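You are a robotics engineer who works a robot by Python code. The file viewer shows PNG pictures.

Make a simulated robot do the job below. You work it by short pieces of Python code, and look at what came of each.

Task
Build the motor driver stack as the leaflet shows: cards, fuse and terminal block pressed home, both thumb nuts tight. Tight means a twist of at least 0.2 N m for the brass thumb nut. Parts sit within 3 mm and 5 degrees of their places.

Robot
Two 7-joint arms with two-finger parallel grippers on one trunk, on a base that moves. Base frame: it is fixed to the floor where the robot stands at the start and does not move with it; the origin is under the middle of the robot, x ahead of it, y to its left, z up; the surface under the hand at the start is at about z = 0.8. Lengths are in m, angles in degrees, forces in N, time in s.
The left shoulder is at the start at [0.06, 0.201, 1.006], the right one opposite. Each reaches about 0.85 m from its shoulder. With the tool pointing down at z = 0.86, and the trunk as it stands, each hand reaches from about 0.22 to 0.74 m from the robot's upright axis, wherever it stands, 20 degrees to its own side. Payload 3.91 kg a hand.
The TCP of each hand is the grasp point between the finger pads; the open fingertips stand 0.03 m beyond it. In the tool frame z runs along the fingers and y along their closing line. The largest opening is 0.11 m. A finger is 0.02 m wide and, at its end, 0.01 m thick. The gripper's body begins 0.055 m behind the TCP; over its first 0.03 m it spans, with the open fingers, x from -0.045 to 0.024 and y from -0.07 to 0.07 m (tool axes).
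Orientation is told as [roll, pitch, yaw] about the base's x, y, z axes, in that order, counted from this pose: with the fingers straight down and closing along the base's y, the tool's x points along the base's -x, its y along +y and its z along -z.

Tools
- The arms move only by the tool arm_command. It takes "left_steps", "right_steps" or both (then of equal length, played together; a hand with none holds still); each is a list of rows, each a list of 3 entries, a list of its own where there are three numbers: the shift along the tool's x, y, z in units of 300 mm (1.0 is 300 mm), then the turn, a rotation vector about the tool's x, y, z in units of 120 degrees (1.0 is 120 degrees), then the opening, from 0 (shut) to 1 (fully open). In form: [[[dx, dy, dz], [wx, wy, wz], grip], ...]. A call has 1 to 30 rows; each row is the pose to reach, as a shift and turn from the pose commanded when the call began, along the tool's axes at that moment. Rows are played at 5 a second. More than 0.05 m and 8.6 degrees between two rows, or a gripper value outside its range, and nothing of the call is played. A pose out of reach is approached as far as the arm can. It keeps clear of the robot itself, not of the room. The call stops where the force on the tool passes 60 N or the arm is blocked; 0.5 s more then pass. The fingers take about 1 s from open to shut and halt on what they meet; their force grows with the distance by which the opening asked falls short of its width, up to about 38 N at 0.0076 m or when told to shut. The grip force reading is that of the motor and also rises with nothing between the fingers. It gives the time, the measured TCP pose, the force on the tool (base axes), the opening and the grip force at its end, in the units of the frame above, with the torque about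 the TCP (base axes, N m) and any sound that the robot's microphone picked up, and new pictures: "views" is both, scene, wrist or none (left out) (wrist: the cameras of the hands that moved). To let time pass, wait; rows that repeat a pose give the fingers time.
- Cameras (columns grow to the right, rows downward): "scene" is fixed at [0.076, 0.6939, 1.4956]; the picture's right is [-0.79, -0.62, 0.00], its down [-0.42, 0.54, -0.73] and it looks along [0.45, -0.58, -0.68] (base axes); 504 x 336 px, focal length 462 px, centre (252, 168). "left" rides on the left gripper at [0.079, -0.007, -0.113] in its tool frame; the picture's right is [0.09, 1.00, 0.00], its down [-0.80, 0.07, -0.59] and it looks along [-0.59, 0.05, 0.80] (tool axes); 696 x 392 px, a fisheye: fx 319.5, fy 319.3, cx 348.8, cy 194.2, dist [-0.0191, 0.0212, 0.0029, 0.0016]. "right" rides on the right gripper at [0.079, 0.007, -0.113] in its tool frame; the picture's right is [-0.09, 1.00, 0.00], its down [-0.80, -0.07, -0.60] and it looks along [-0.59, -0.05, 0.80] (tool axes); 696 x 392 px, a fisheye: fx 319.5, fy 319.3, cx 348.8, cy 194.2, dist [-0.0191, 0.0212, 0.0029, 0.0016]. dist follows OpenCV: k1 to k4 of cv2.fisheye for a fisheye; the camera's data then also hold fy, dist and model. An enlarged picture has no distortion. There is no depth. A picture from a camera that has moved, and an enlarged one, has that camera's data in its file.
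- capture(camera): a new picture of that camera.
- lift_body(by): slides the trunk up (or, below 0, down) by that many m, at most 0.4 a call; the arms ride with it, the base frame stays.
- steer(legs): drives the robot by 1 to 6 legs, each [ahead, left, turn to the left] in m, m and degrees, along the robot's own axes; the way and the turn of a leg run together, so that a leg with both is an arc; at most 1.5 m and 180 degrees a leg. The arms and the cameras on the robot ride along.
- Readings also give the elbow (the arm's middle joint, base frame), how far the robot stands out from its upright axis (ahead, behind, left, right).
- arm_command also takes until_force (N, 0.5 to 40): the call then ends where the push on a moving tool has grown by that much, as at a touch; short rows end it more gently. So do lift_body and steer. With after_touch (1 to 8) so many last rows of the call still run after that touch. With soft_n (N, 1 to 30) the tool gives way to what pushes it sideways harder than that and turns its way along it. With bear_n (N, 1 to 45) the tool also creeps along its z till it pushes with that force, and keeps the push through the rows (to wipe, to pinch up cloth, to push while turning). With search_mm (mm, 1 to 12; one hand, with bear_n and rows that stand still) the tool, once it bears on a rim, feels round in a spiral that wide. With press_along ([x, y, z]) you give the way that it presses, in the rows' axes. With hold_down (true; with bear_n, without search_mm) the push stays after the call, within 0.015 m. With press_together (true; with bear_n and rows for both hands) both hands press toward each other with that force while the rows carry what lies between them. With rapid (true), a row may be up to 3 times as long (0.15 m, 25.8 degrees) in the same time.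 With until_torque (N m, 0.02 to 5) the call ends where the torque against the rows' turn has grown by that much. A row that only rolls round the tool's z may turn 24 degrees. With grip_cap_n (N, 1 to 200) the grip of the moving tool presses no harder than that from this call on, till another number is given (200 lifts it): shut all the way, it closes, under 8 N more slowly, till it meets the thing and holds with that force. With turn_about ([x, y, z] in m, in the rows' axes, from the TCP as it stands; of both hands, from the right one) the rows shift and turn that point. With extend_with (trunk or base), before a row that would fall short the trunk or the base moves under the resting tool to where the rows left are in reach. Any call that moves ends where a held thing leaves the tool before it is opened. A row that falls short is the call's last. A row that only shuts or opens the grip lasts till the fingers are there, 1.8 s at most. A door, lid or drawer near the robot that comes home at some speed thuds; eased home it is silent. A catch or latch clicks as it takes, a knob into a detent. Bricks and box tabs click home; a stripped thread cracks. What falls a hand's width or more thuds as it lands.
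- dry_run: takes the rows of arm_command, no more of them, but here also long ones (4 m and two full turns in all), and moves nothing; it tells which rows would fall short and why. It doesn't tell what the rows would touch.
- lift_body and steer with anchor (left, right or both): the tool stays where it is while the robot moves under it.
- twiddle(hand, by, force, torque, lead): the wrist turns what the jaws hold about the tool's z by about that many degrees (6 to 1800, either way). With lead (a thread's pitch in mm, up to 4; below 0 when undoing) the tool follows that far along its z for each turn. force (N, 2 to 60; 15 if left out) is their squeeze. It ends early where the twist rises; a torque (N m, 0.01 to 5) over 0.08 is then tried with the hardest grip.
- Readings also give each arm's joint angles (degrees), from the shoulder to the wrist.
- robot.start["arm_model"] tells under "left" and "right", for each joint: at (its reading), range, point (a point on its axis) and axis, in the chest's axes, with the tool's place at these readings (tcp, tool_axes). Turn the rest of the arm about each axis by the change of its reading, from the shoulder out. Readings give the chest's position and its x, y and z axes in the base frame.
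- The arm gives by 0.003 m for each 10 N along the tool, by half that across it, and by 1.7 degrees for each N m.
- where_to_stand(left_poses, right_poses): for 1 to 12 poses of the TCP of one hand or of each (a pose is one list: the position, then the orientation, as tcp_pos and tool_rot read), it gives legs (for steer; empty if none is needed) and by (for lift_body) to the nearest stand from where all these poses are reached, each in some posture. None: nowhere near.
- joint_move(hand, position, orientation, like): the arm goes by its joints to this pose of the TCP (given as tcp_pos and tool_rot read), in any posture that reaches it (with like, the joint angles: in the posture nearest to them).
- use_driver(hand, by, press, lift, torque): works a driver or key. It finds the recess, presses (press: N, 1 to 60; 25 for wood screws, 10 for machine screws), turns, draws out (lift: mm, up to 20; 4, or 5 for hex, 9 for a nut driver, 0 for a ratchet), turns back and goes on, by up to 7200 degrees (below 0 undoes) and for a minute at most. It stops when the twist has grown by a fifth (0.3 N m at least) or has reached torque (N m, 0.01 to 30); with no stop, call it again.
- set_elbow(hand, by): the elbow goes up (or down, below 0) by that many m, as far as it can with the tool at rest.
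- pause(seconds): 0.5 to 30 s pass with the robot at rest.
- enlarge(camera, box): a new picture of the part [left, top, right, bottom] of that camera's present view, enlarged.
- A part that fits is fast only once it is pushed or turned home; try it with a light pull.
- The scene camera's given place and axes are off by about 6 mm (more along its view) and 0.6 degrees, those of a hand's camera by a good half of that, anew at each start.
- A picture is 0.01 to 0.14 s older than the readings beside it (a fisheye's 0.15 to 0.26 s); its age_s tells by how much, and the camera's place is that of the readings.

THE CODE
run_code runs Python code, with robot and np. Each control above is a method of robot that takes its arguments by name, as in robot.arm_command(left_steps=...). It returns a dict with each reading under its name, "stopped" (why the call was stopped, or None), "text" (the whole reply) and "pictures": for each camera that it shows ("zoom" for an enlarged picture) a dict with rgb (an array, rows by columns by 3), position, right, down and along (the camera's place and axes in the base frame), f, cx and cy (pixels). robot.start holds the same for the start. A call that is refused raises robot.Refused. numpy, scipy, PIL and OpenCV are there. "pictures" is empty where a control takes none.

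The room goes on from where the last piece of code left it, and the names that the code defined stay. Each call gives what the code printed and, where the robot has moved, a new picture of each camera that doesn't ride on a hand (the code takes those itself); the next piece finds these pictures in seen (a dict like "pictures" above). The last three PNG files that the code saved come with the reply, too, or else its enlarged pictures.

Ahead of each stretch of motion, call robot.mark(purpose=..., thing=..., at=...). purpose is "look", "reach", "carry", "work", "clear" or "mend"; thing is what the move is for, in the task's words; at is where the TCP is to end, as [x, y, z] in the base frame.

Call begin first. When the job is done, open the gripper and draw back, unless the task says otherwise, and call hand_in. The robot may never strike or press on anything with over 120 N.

Request:
begin()

```text
The code runs in /workdir/runs/start0.
t: 0.0
left_tcp_pos: [0.4154, 0.3681, 1.1658]
left_tool_rot: [0.1, 0.0, 0.0]
left_contact_force: [0.7, 0.4, -0.6]
left_wrist_torque: [0.01, -0.01, 0.01]
left_opening: 0.1099
left_finger_force: 0.1
left_joint angles: [4.2, 8.5, -1.0, 69.1, -20.1, 99.8, -9.0]
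left_elbow: [0.1075, 0.3201, 1.3176]
right_tcp_pos: [0.3727, -0.0571, 1.1714]
right_tool_rot: [0.0, 0.0, 0.0]
right_contact_force: [-0.5, -0.6, 0.7]
right_wrist_torque: [0.0, -0.01, 0.01]
right_opening: 0.1099
right_finger_force: 0.0
right_joint angles: [-34.2, 16.6, 7.9, 78.0, -17.2, 99.0, 41.4]
right_elbow: [0.1417, -0.2594, 1.331]
trunk travel left (down, up): [-0.45, 0.14]
robot x, y, heading: [0.001, 0.0006, 0.2]
stands out: [0.46, 0.287, 0.439, 0.339]
chest position: [0.0008, 0.0013, 1.006]
chest axes: [[1.0, 0.0, -0.0014], [0.0, 1.0, -0.0006], [0.0014, 0.0006, 1.0]]
at 0 s; pictures: scene
```

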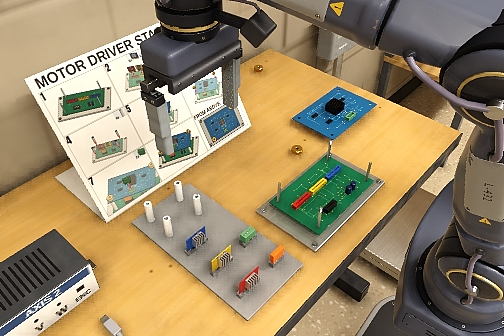

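```python
from PIL import Image
import cv2
print(robot.start.keys())
def save(p,name,scale=1):
    im=Image.fromarray(p['rgb'])
    if scale!=1: im=im.resize((int(im.width*scale),int(im.height*scale)),Image.LANCZOS)
    im.save(name)
P={}
for c in ['left','right']:
    r=robot.capture(camera=c); P[c]=r['pictures'][c]; save(P[c],c+'0.png',2)
    print({k:v for k,v in P[c].items() if k!='rgb'})
print(robot.start['arm_model'])
```

```text
dict_keys(['stopped', 'text', 't', 'left_tcp_pos', 'left_tool_rot', 'left_contact_force', 'left_wrist_torque', 'left_opening', 'left_finger_force', 'left_joint angles', 'left_elbow', 'right_tcp_pos', 'right_tool_rot', 'right_contact_force', 'right_wrist_torque', 'right_opening', 'right_finger_force', 'right_joint angles', 'right_elbow', 'trunk travel left (down, up)', 'robot x, y, heading', 'stands out', 'chest position', 'chest axes', 'pictures', 'arm_model'])
{'position': array([0.3365, 0.3624, 1.279 ]), 'right': array([-0.0886,  0.9961,  0.0013]), 'down': array([0.8016, 0.0705, 0.5937]), 'along': array([ 0.5913,  0.0536, -0.8047]), 'f': 319.5, 'cx': 348.8, 'cy': 194.2, 'fy': 319.3, 'dist': array([-0.0191,  0.0212,  0.0029,  0.0016]), 'model': 'fisheye', 'age_s': 0.202}
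{'position': array([ 0.2937, -0.0501,  1.2841]), 'right': array([ 0.0877,  0.9961, -0.0016]), 'down': array([ 0.8015, -0.0696,  0.5939]), 'along': array([ 0.5915, -0.0535, -0.8045]), 'f': 319.5, 'cx': 348.8, 'cy': 194.2, 'fy': 319.3, 'dist': array([-0.0191,  0.0212,  0.0029,  0.0016]), 'model': 'fisheye', 'age_s': 0.233}
{'left': {'at': [4.18, 8.53, -0.96, 69.14, -20.13, 99.82, -9.04], 'range': [[-129.0, 129.0], [-84.0, 118.0], [-147.0, 147.0], [2.0, 152.0], [-164.0, 164.0], [-115.0, 115.0], [-172.0, 172.0]], 'point': [[0.0588, 0.1457, -0.1508], [0.0586, 0.2008, 0.0004], [0.0734, 0.2362, 0.0943], [0.1081, 0.3187, 0.3133], [0.2052, 0.3341, 0.3305], [0.4116, 0.3669, 0.3671], [0.4118, 0.367, 0.2971]], 'axis': [[-0.0013, 0.3423, 0.9396], [-0.0725, 0.9371, -0.3415], [-0.1466, -0.3487, -0.9257], [-0.089, 0.9367, -0.3388], [-0.9728, -0.1548, -0.1723], [-0.1572, 0.9876, 0.0003], [-0.0018, -0.0006, 1.0]], 'slides': [False, False, False, False, False, False, False], 'tcp': [0.412, 0.3671, 0.1621], 'tool_axes': [[-1.0, -0.0001, -0.0018], [-0.0001, 1.0, 0.0006], [0.0018, 0.0006, -1.0]]}, 'right': {'at': [-34.23, 16.61, 7.9, 77.98, -17.22, 98.95, 41.39], 'range': [[-129.0, 129.0], [-84.0, 118.0], [-147.0, 147.0], [2.0, 152.0], [-164.0, 164.0], [-115.0, 115.0], [-172.0, 172.0]], 'point': [[0.0588, -0.1467, -0.151], [0.0586, -0.202, 0.0002], [0.0824, -0.2201, 0.0971], [0.138, -0.2622, 0.3232], [0.212, -0.197, 0.3389], [0.3692, -0.0585, 0.3723], [0.3693, -0.0585, 0.3023]], 'axis': [[0.0013, 0.3435, -0.9392], [-0.5629, 0.7765, 0.2832], [0.235, -0.1781, 0.9556], [-0.6665, 0.686, 0.2918], [0.7409, 0.6529, 0.1574], [-0.6611, 0.7504, -0.0006], [0.0018, 0.0008, -1.0]], 'slides': [False, False, False, False, False, False, False], 'tcp': [0.3695, -0.0584, 0.1673], 'tool_axes': [[-1.0, 0.0001, -0.0018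], [0.0001, 1.0, 0.0008], [0.0018, 0.0008, -1.0]]}}
at 0 s; pictures: left0.png, right0.png
```

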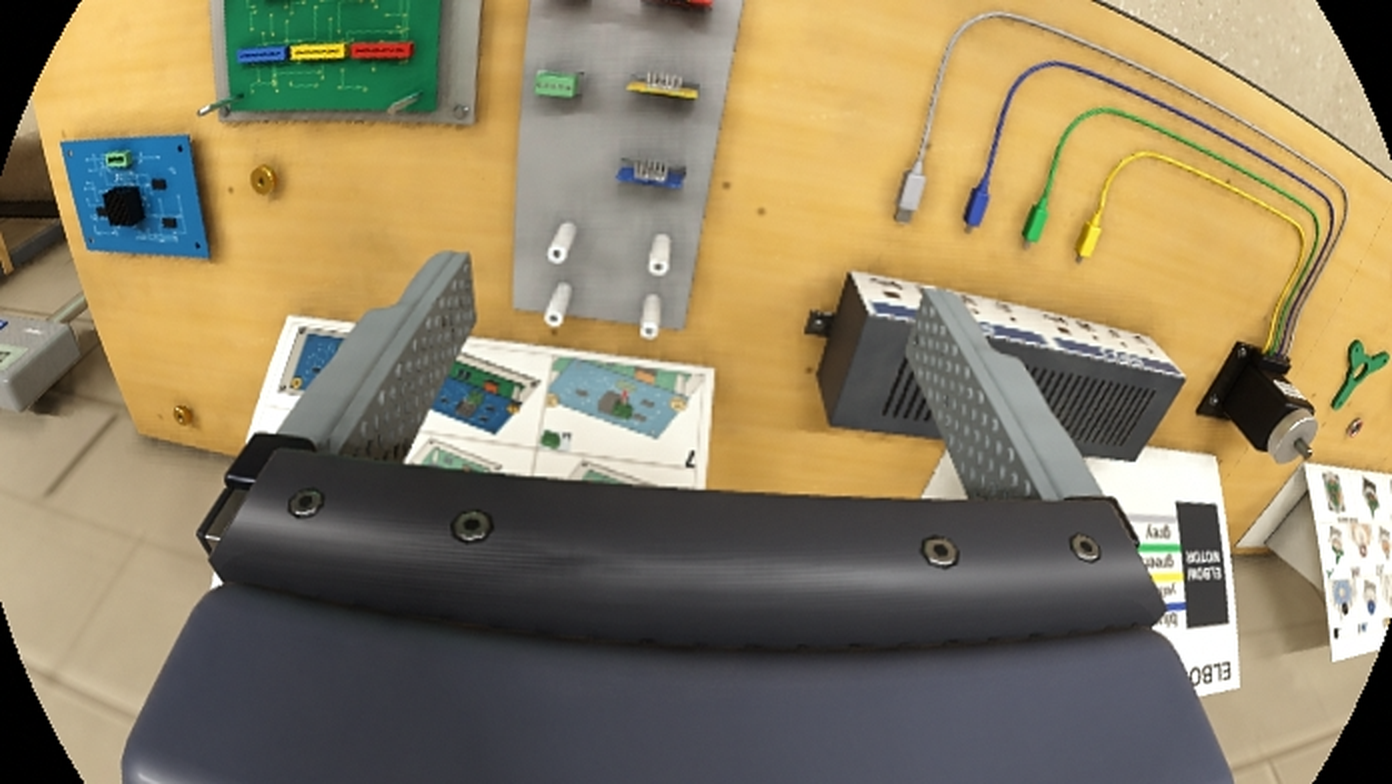

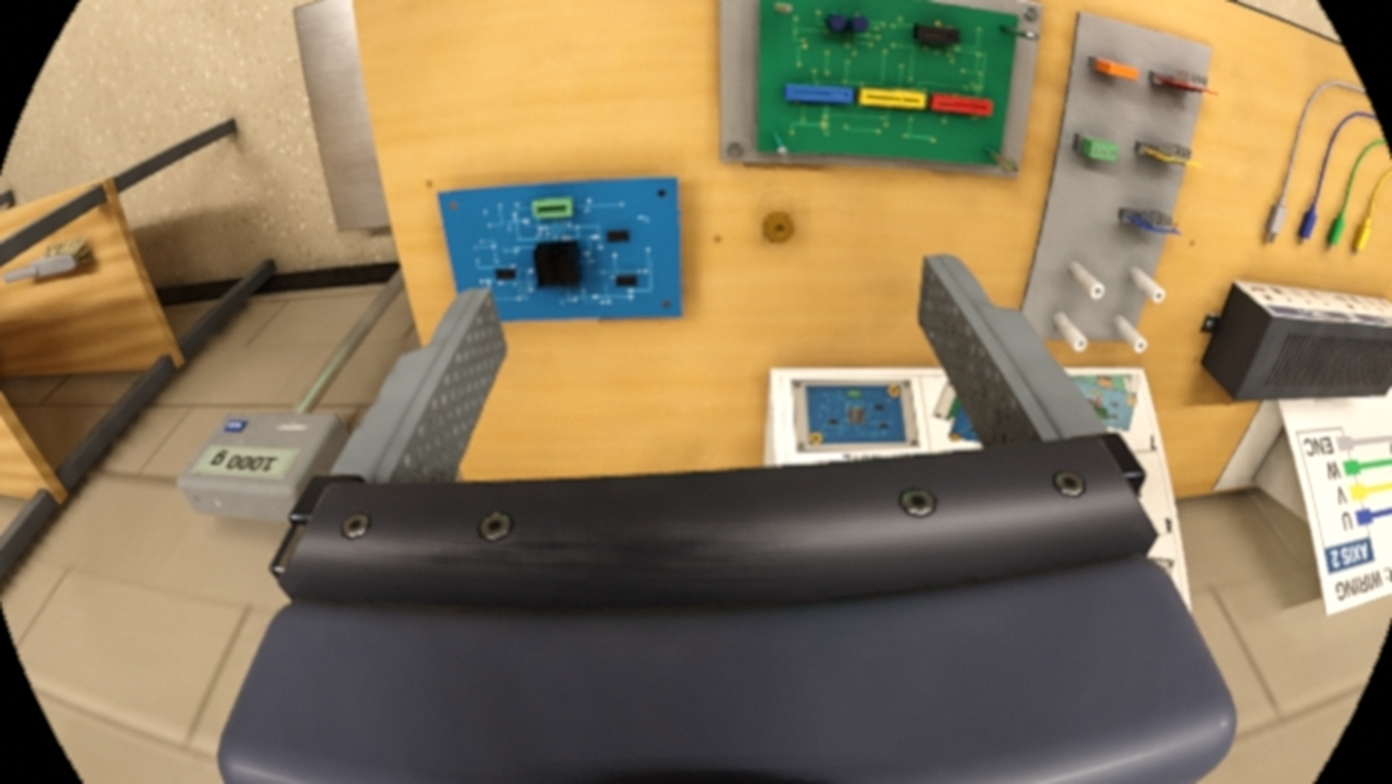

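```python
def zoom(cam,box,name=None,scale=1):
    r=robot.enlarge(camera=cam,box=box); p=r['pictures']['zoom']
    if name: save(p,name,scale)
    return p
z=zoom('scene',[15,15,265,225],'z1.png',2); print(z['rgb'].shape,{k:v for k,v in z.items() if k!='rgb'})
z=zoom('scene',[30,60,140,150],'z2.png',2)
z=zoom('scene',[55,125,165,215],'z3.png',2)
```

```text
(336, 504, 3) {'position': array([0.076 , 0.6939, 1.4956]), 'right': array([-0.7881, -0.6155,  0.    ]), 'down': array([-0.4179,  0.535 , -0.7343]), 'along': array([ 0.452 , -0.5787, -0.6789]), 'f': 738.5, 'cx': 403.2, 'cy': 244.8, 'age_s': 0.023}
at 0 s; pictures: z1.png, z2.png, z3.png
```

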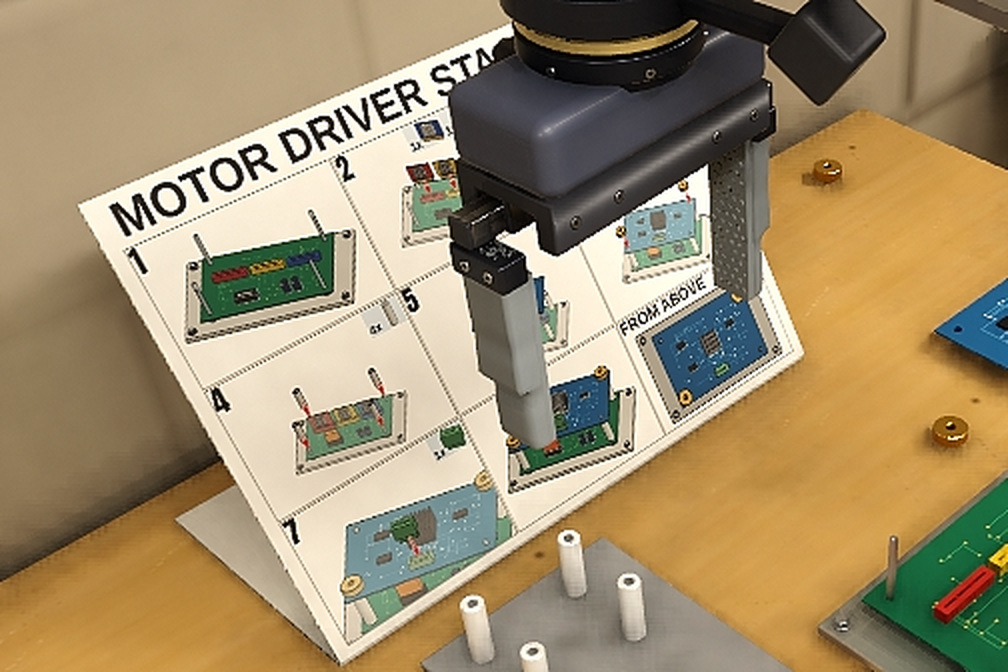

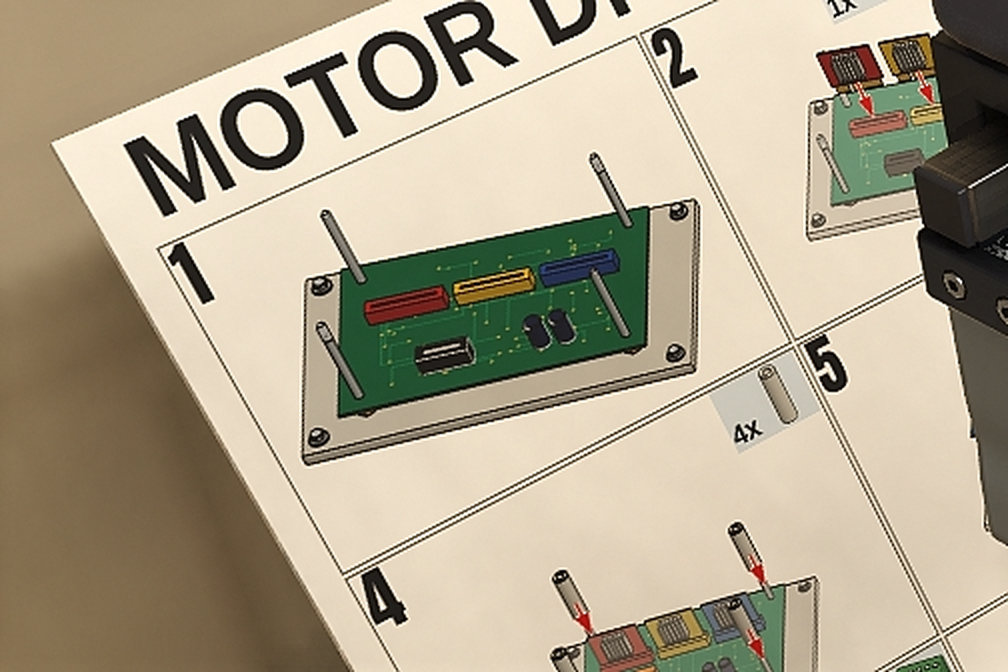

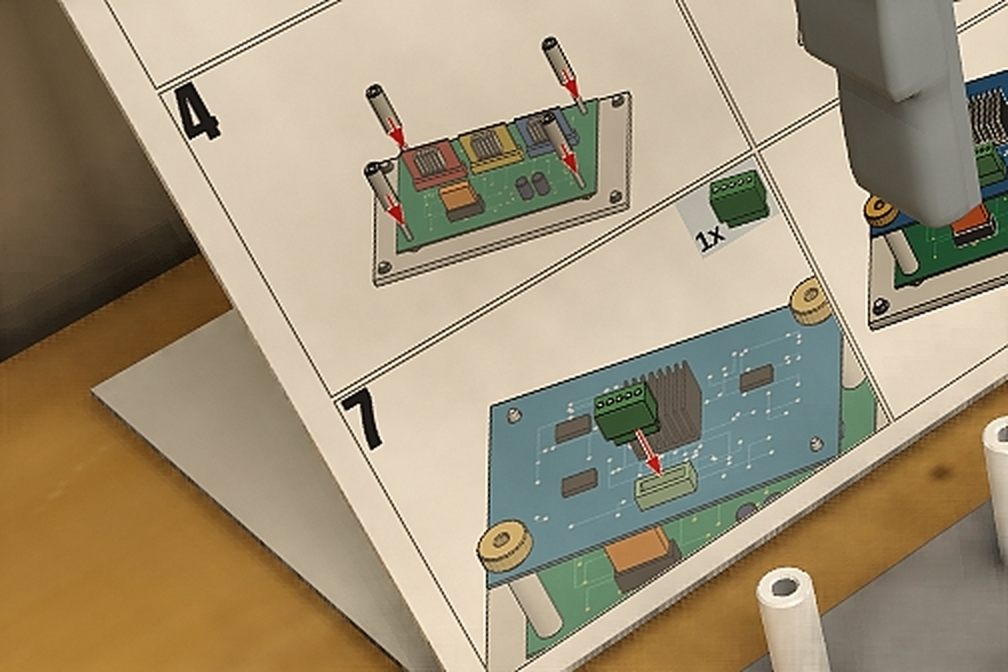

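```python
z=zoom('scene',[175,70,275,160],'z1.png',2)
zt=zoom('scene',[125,175,315,320],'z2.png',2)
zb=zoom('scene',[245,135,395,255],'z3.png',2)
```

```text
at 0 s; pictures: z1.png, z2.png, z3.png
```

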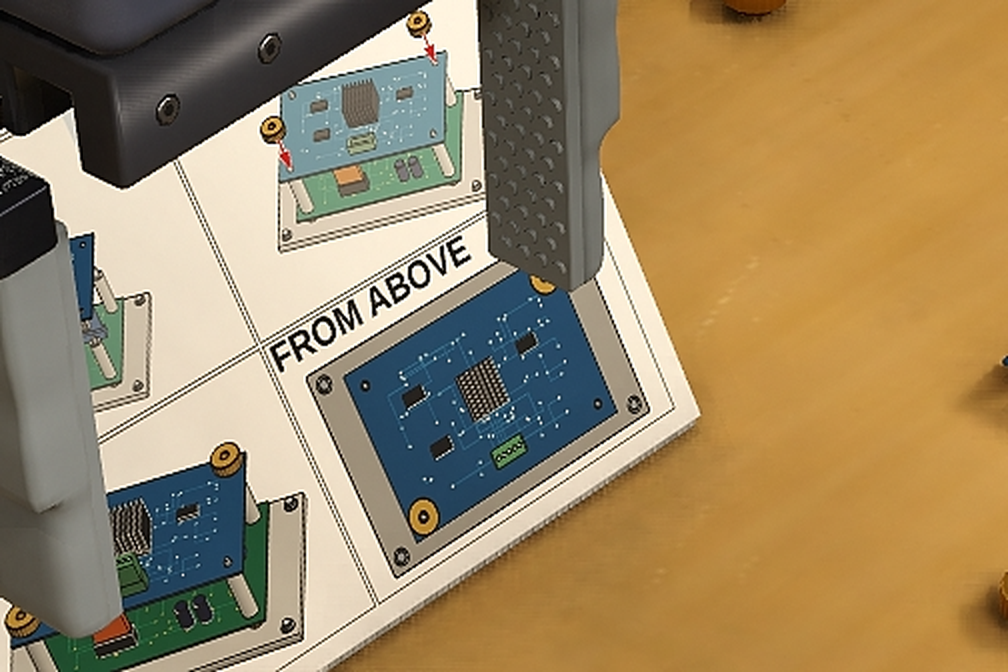

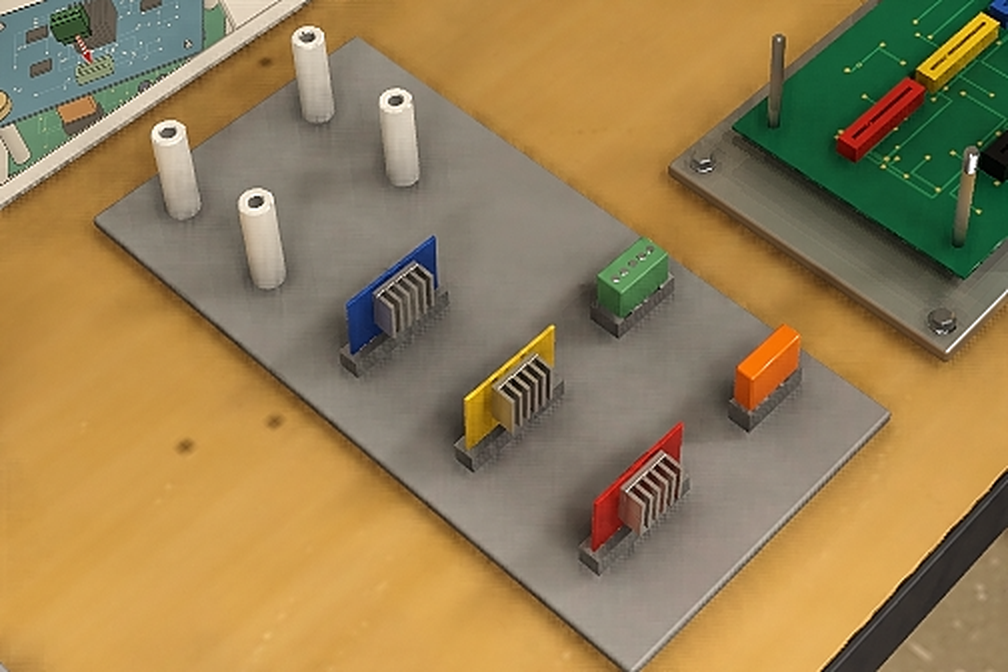

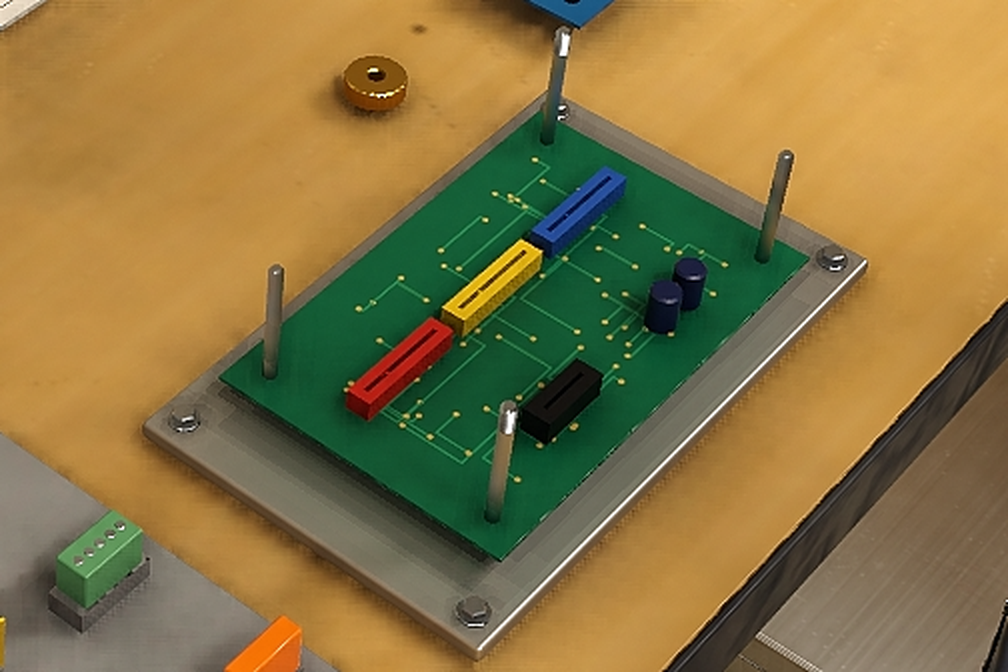

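```python
zbl=zoom('scene',[285,80,381,144],'z1.png',2)
zs=zoom('scene',[280,156,364,212],'z2.png',2)
zc=zoom('scene',[180,220,294,300],'z3.png',2)
```

```text
at 0 s; pictures: z1.png, z2.png, z3.png
```

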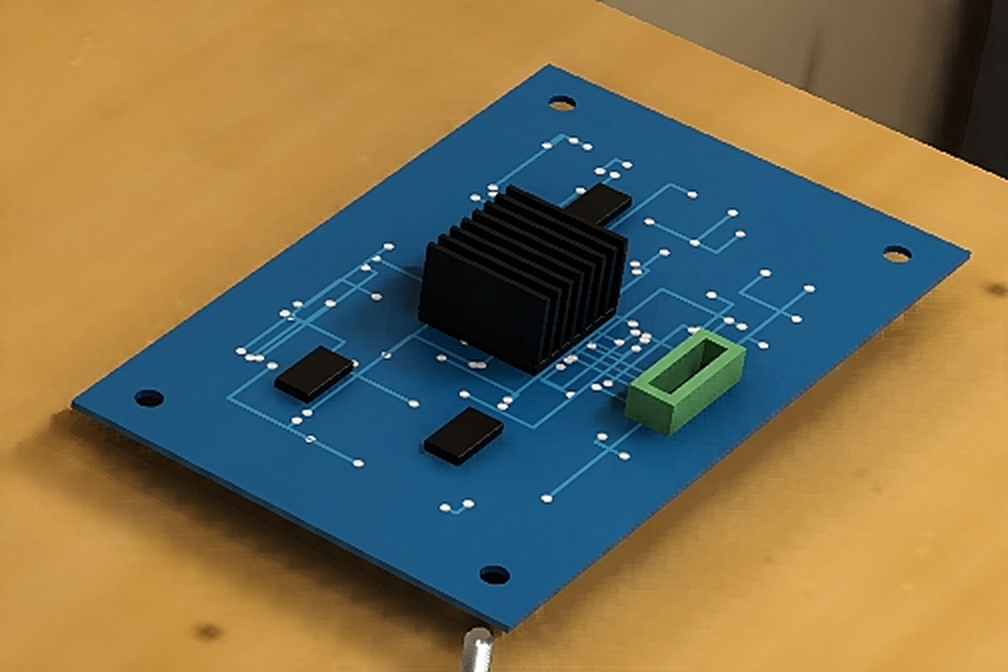

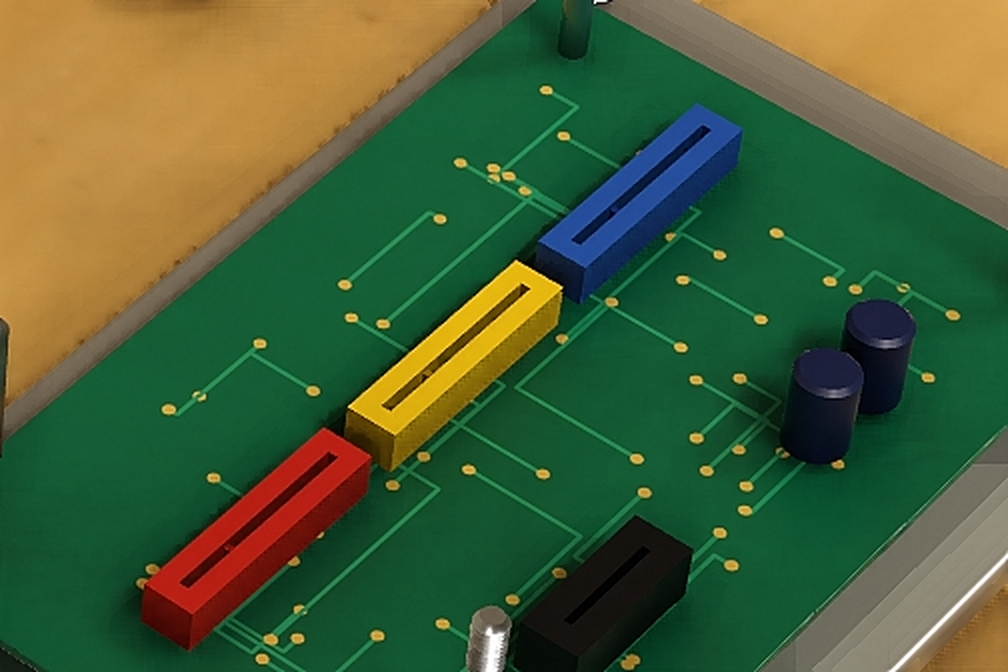

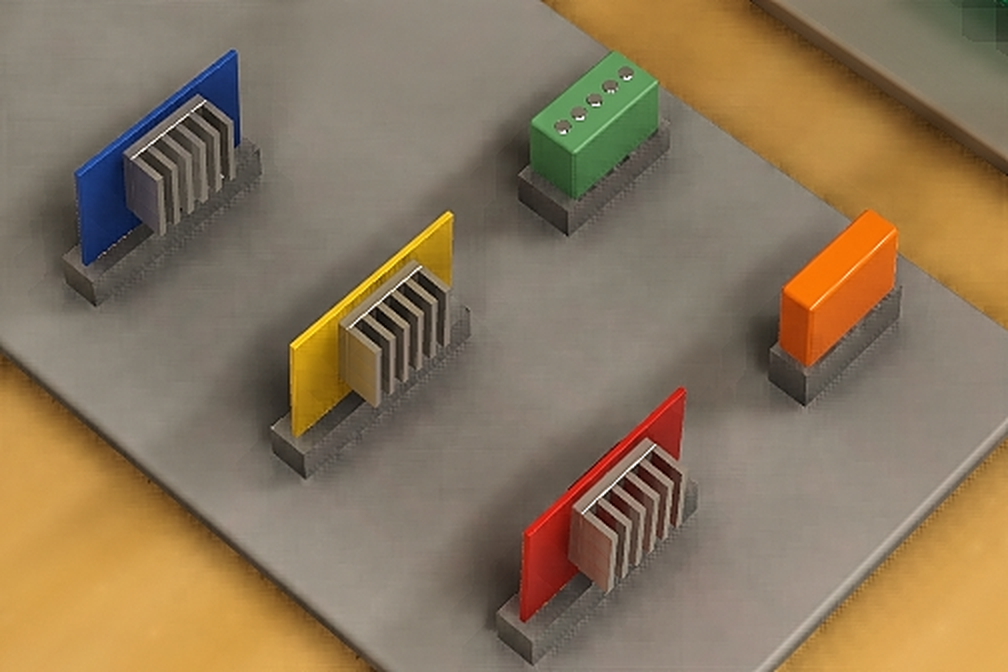

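```python
zr1=zoom('right',[350,0,530,100],'z1.png',2)
zr2=zoom('right',[210,75,410,175],'z2.png',2)
zl1=zoom('left',[240,0,400,180],'z3.png',2)
for z in (zr1,zr2,zl1): print(z['rgb'].shape,{k:v for k,v in z.items() if k!='rgb'})
```

```text
(696, 696, 3) {'position': array([ 0.2937, -0.0501,  1.2841]), 'right': array([ 0.0877,  0.9961, -0.0016]), 'down': array([ 0.8015, -0.0696,  0.5939]), 'along': array([ 0.5915, -0.0535, -0.8045]), 'f': 932.9, 'cx': -3.9, 'cy': 865.1, 'age_s': 0.233}
(696, 696, 3) {'position': array([ 0.2937, -0.0501,  1.2841]), 'right': array([ 0.0877,  0.9961, -0.0016]), 'down': array([ 0.8015, -0.0696,  0.5939]), 'along': array([ 0.5915, -0.0535, -0.8045]), 'f': 1000.6, 'cx': 491.6, 'cy': 589.2, 'age_s': 0.233}
(696, 696, 3) {'position': array([0.3365, 0.3624, 1.279 ]), 'right': array([-0.0886,  0.9961,  0.0013]), 'down': array([0.8016, 0.0705, 0.5937]), 'along': array([ 0.5913,  0.0536, -0.8047]), 'f': 1009.0, 'cx': 461.3, 'cy': 741.0, 'age_s': 0.202}
at 0 s; pictures: z1.png, z2.png, z3.png
```

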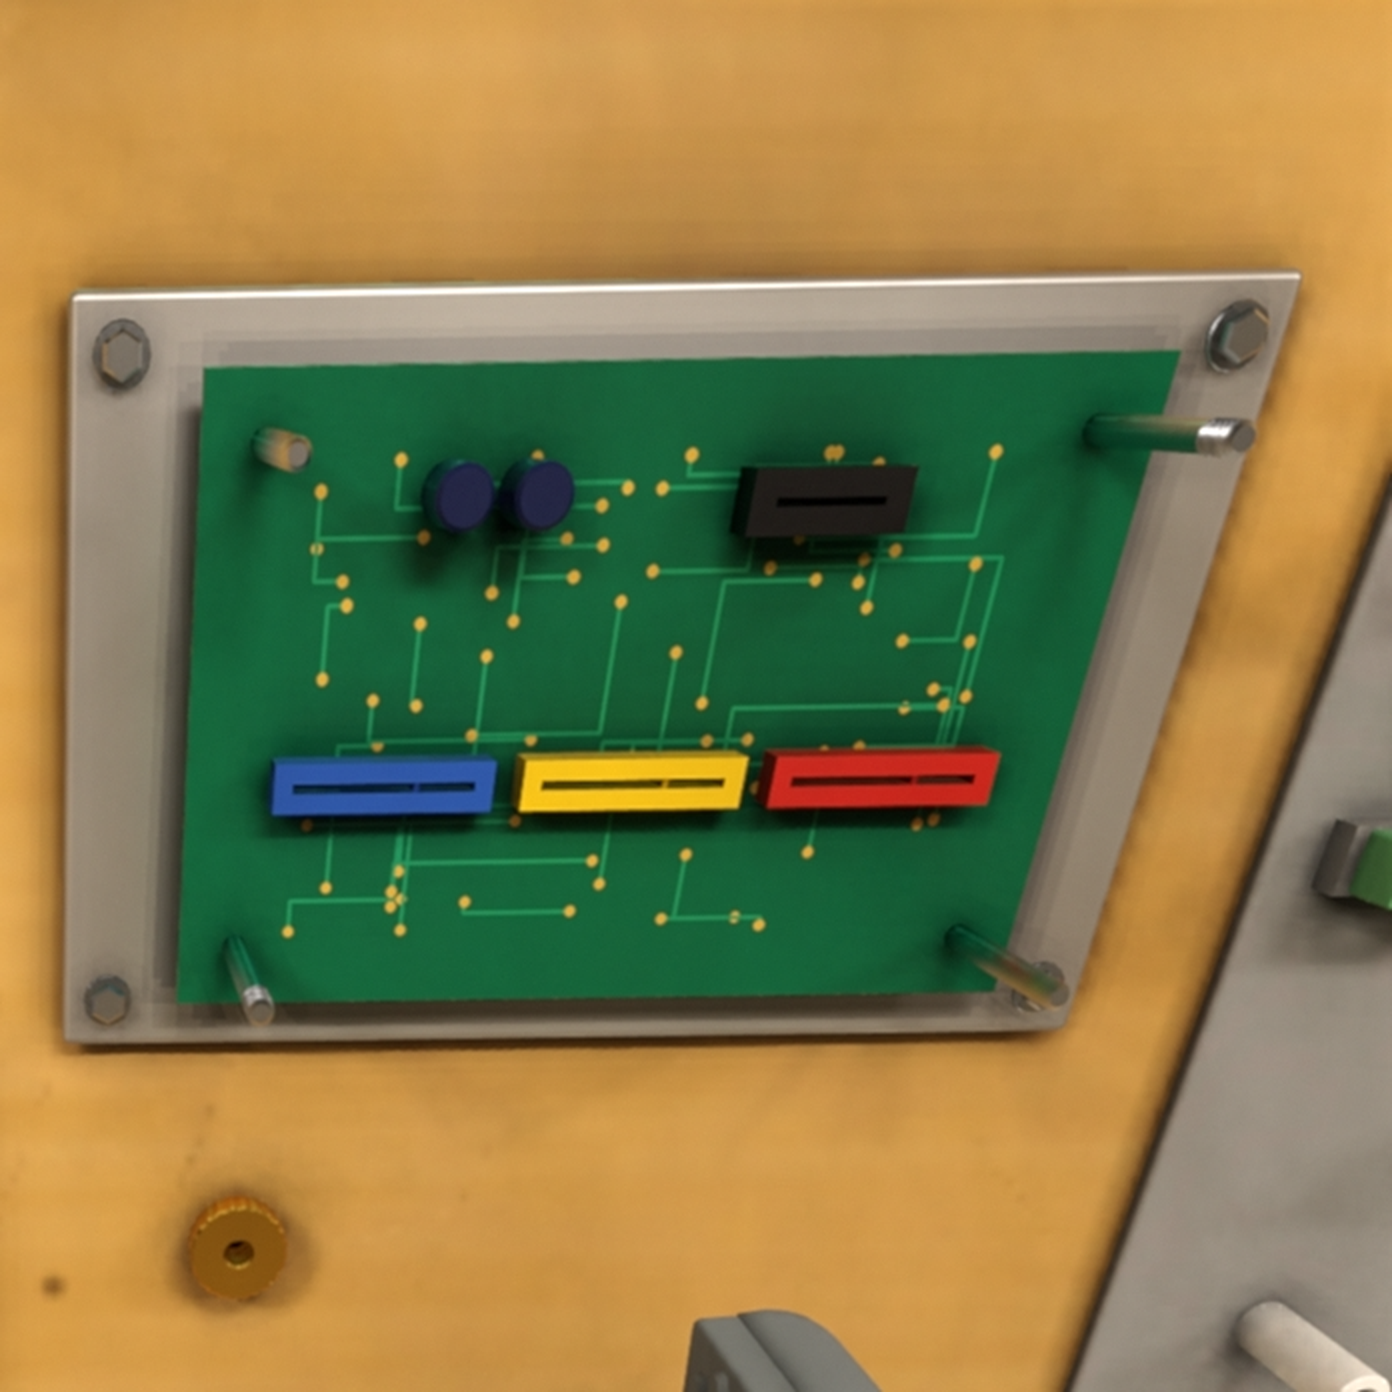

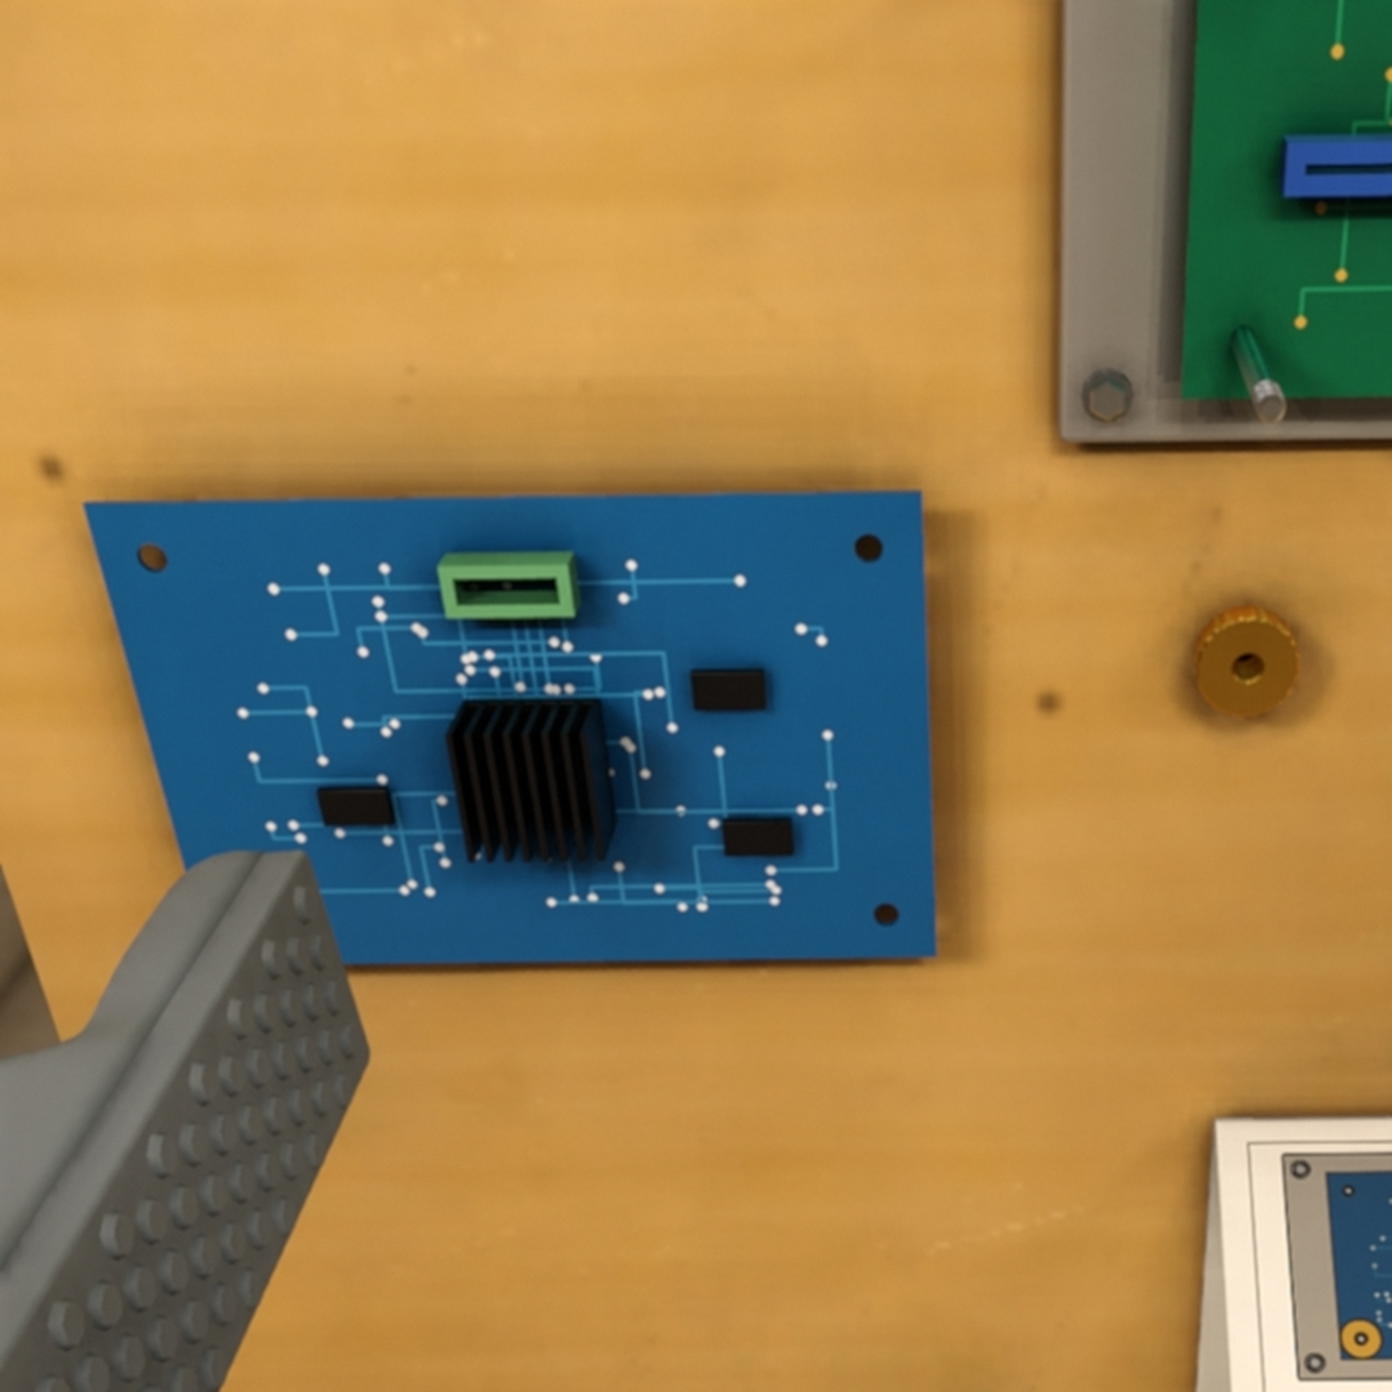

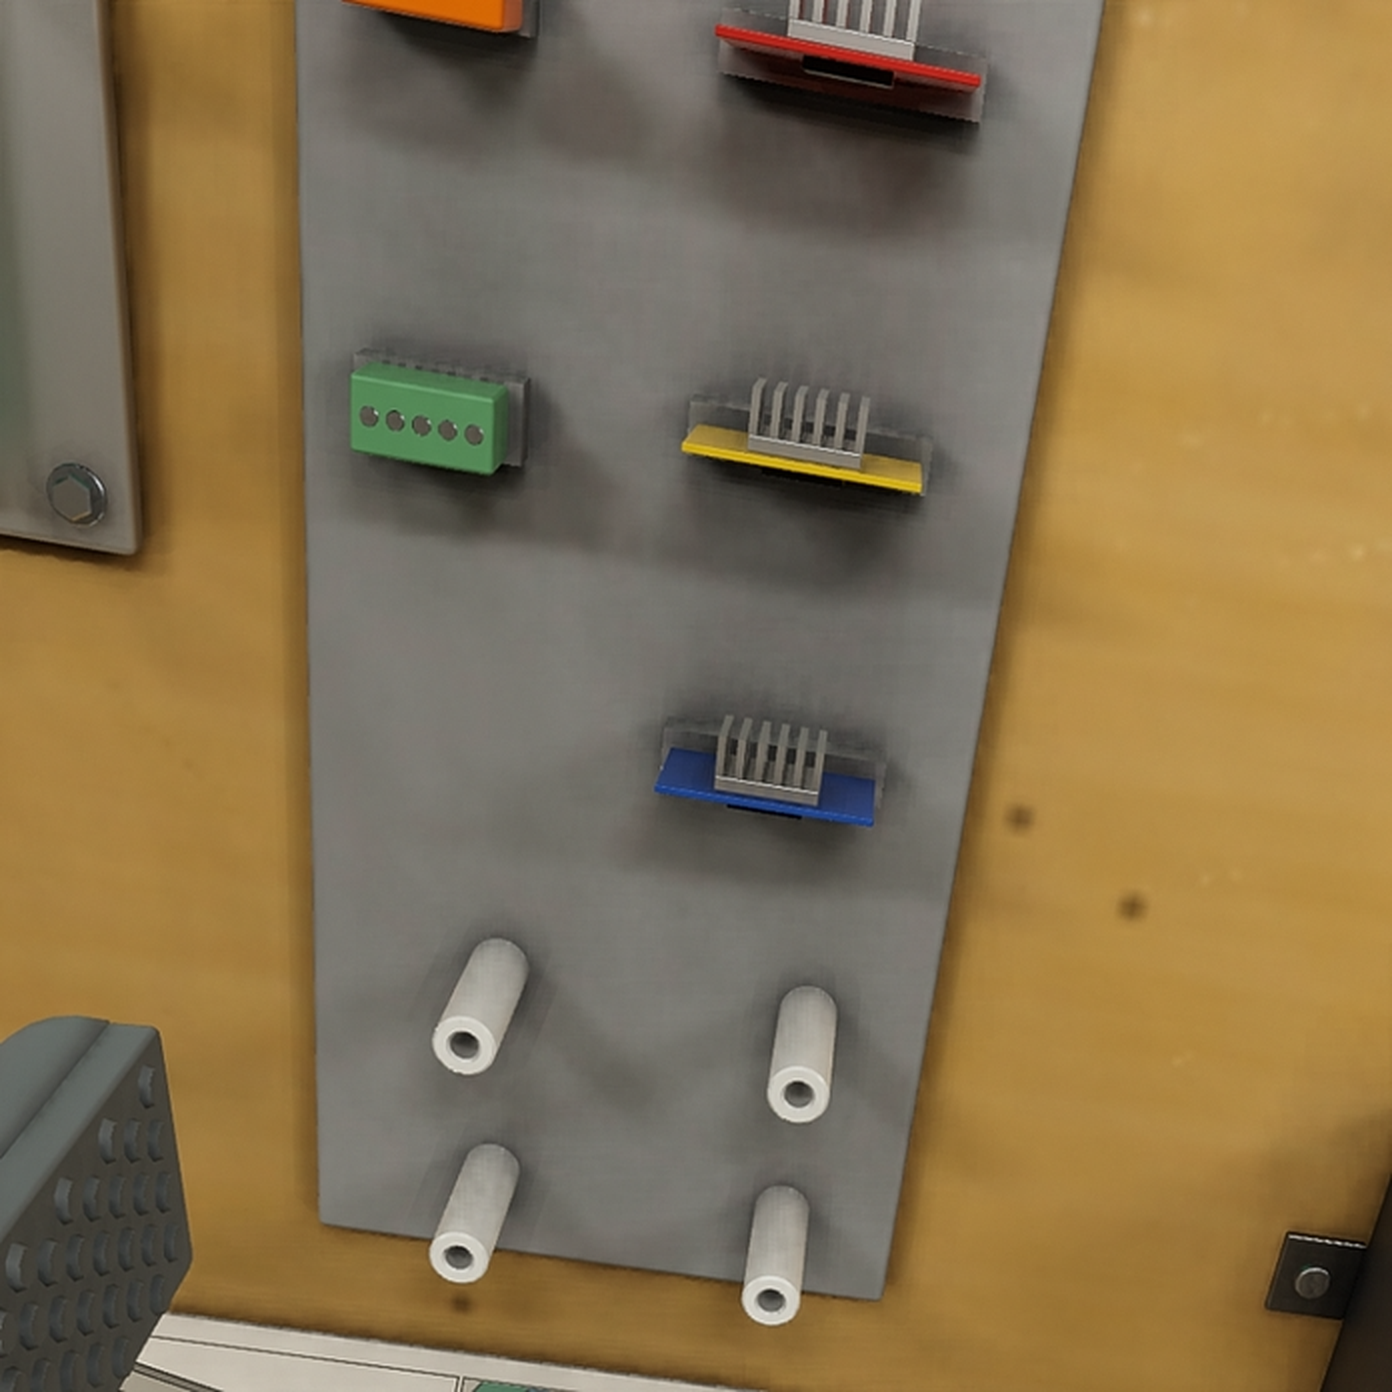

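```python
zl2=zoom('left',[95,0,245,100],'z1.png',2)
zr3=zoom('right',[510,0,630,110],'z2.png',2)
zr4=zoom('right',[500,90,620,190],'z3.png',2)
```

```text
at 0 s; pictures: z1.png, z2.png, z3.png
```

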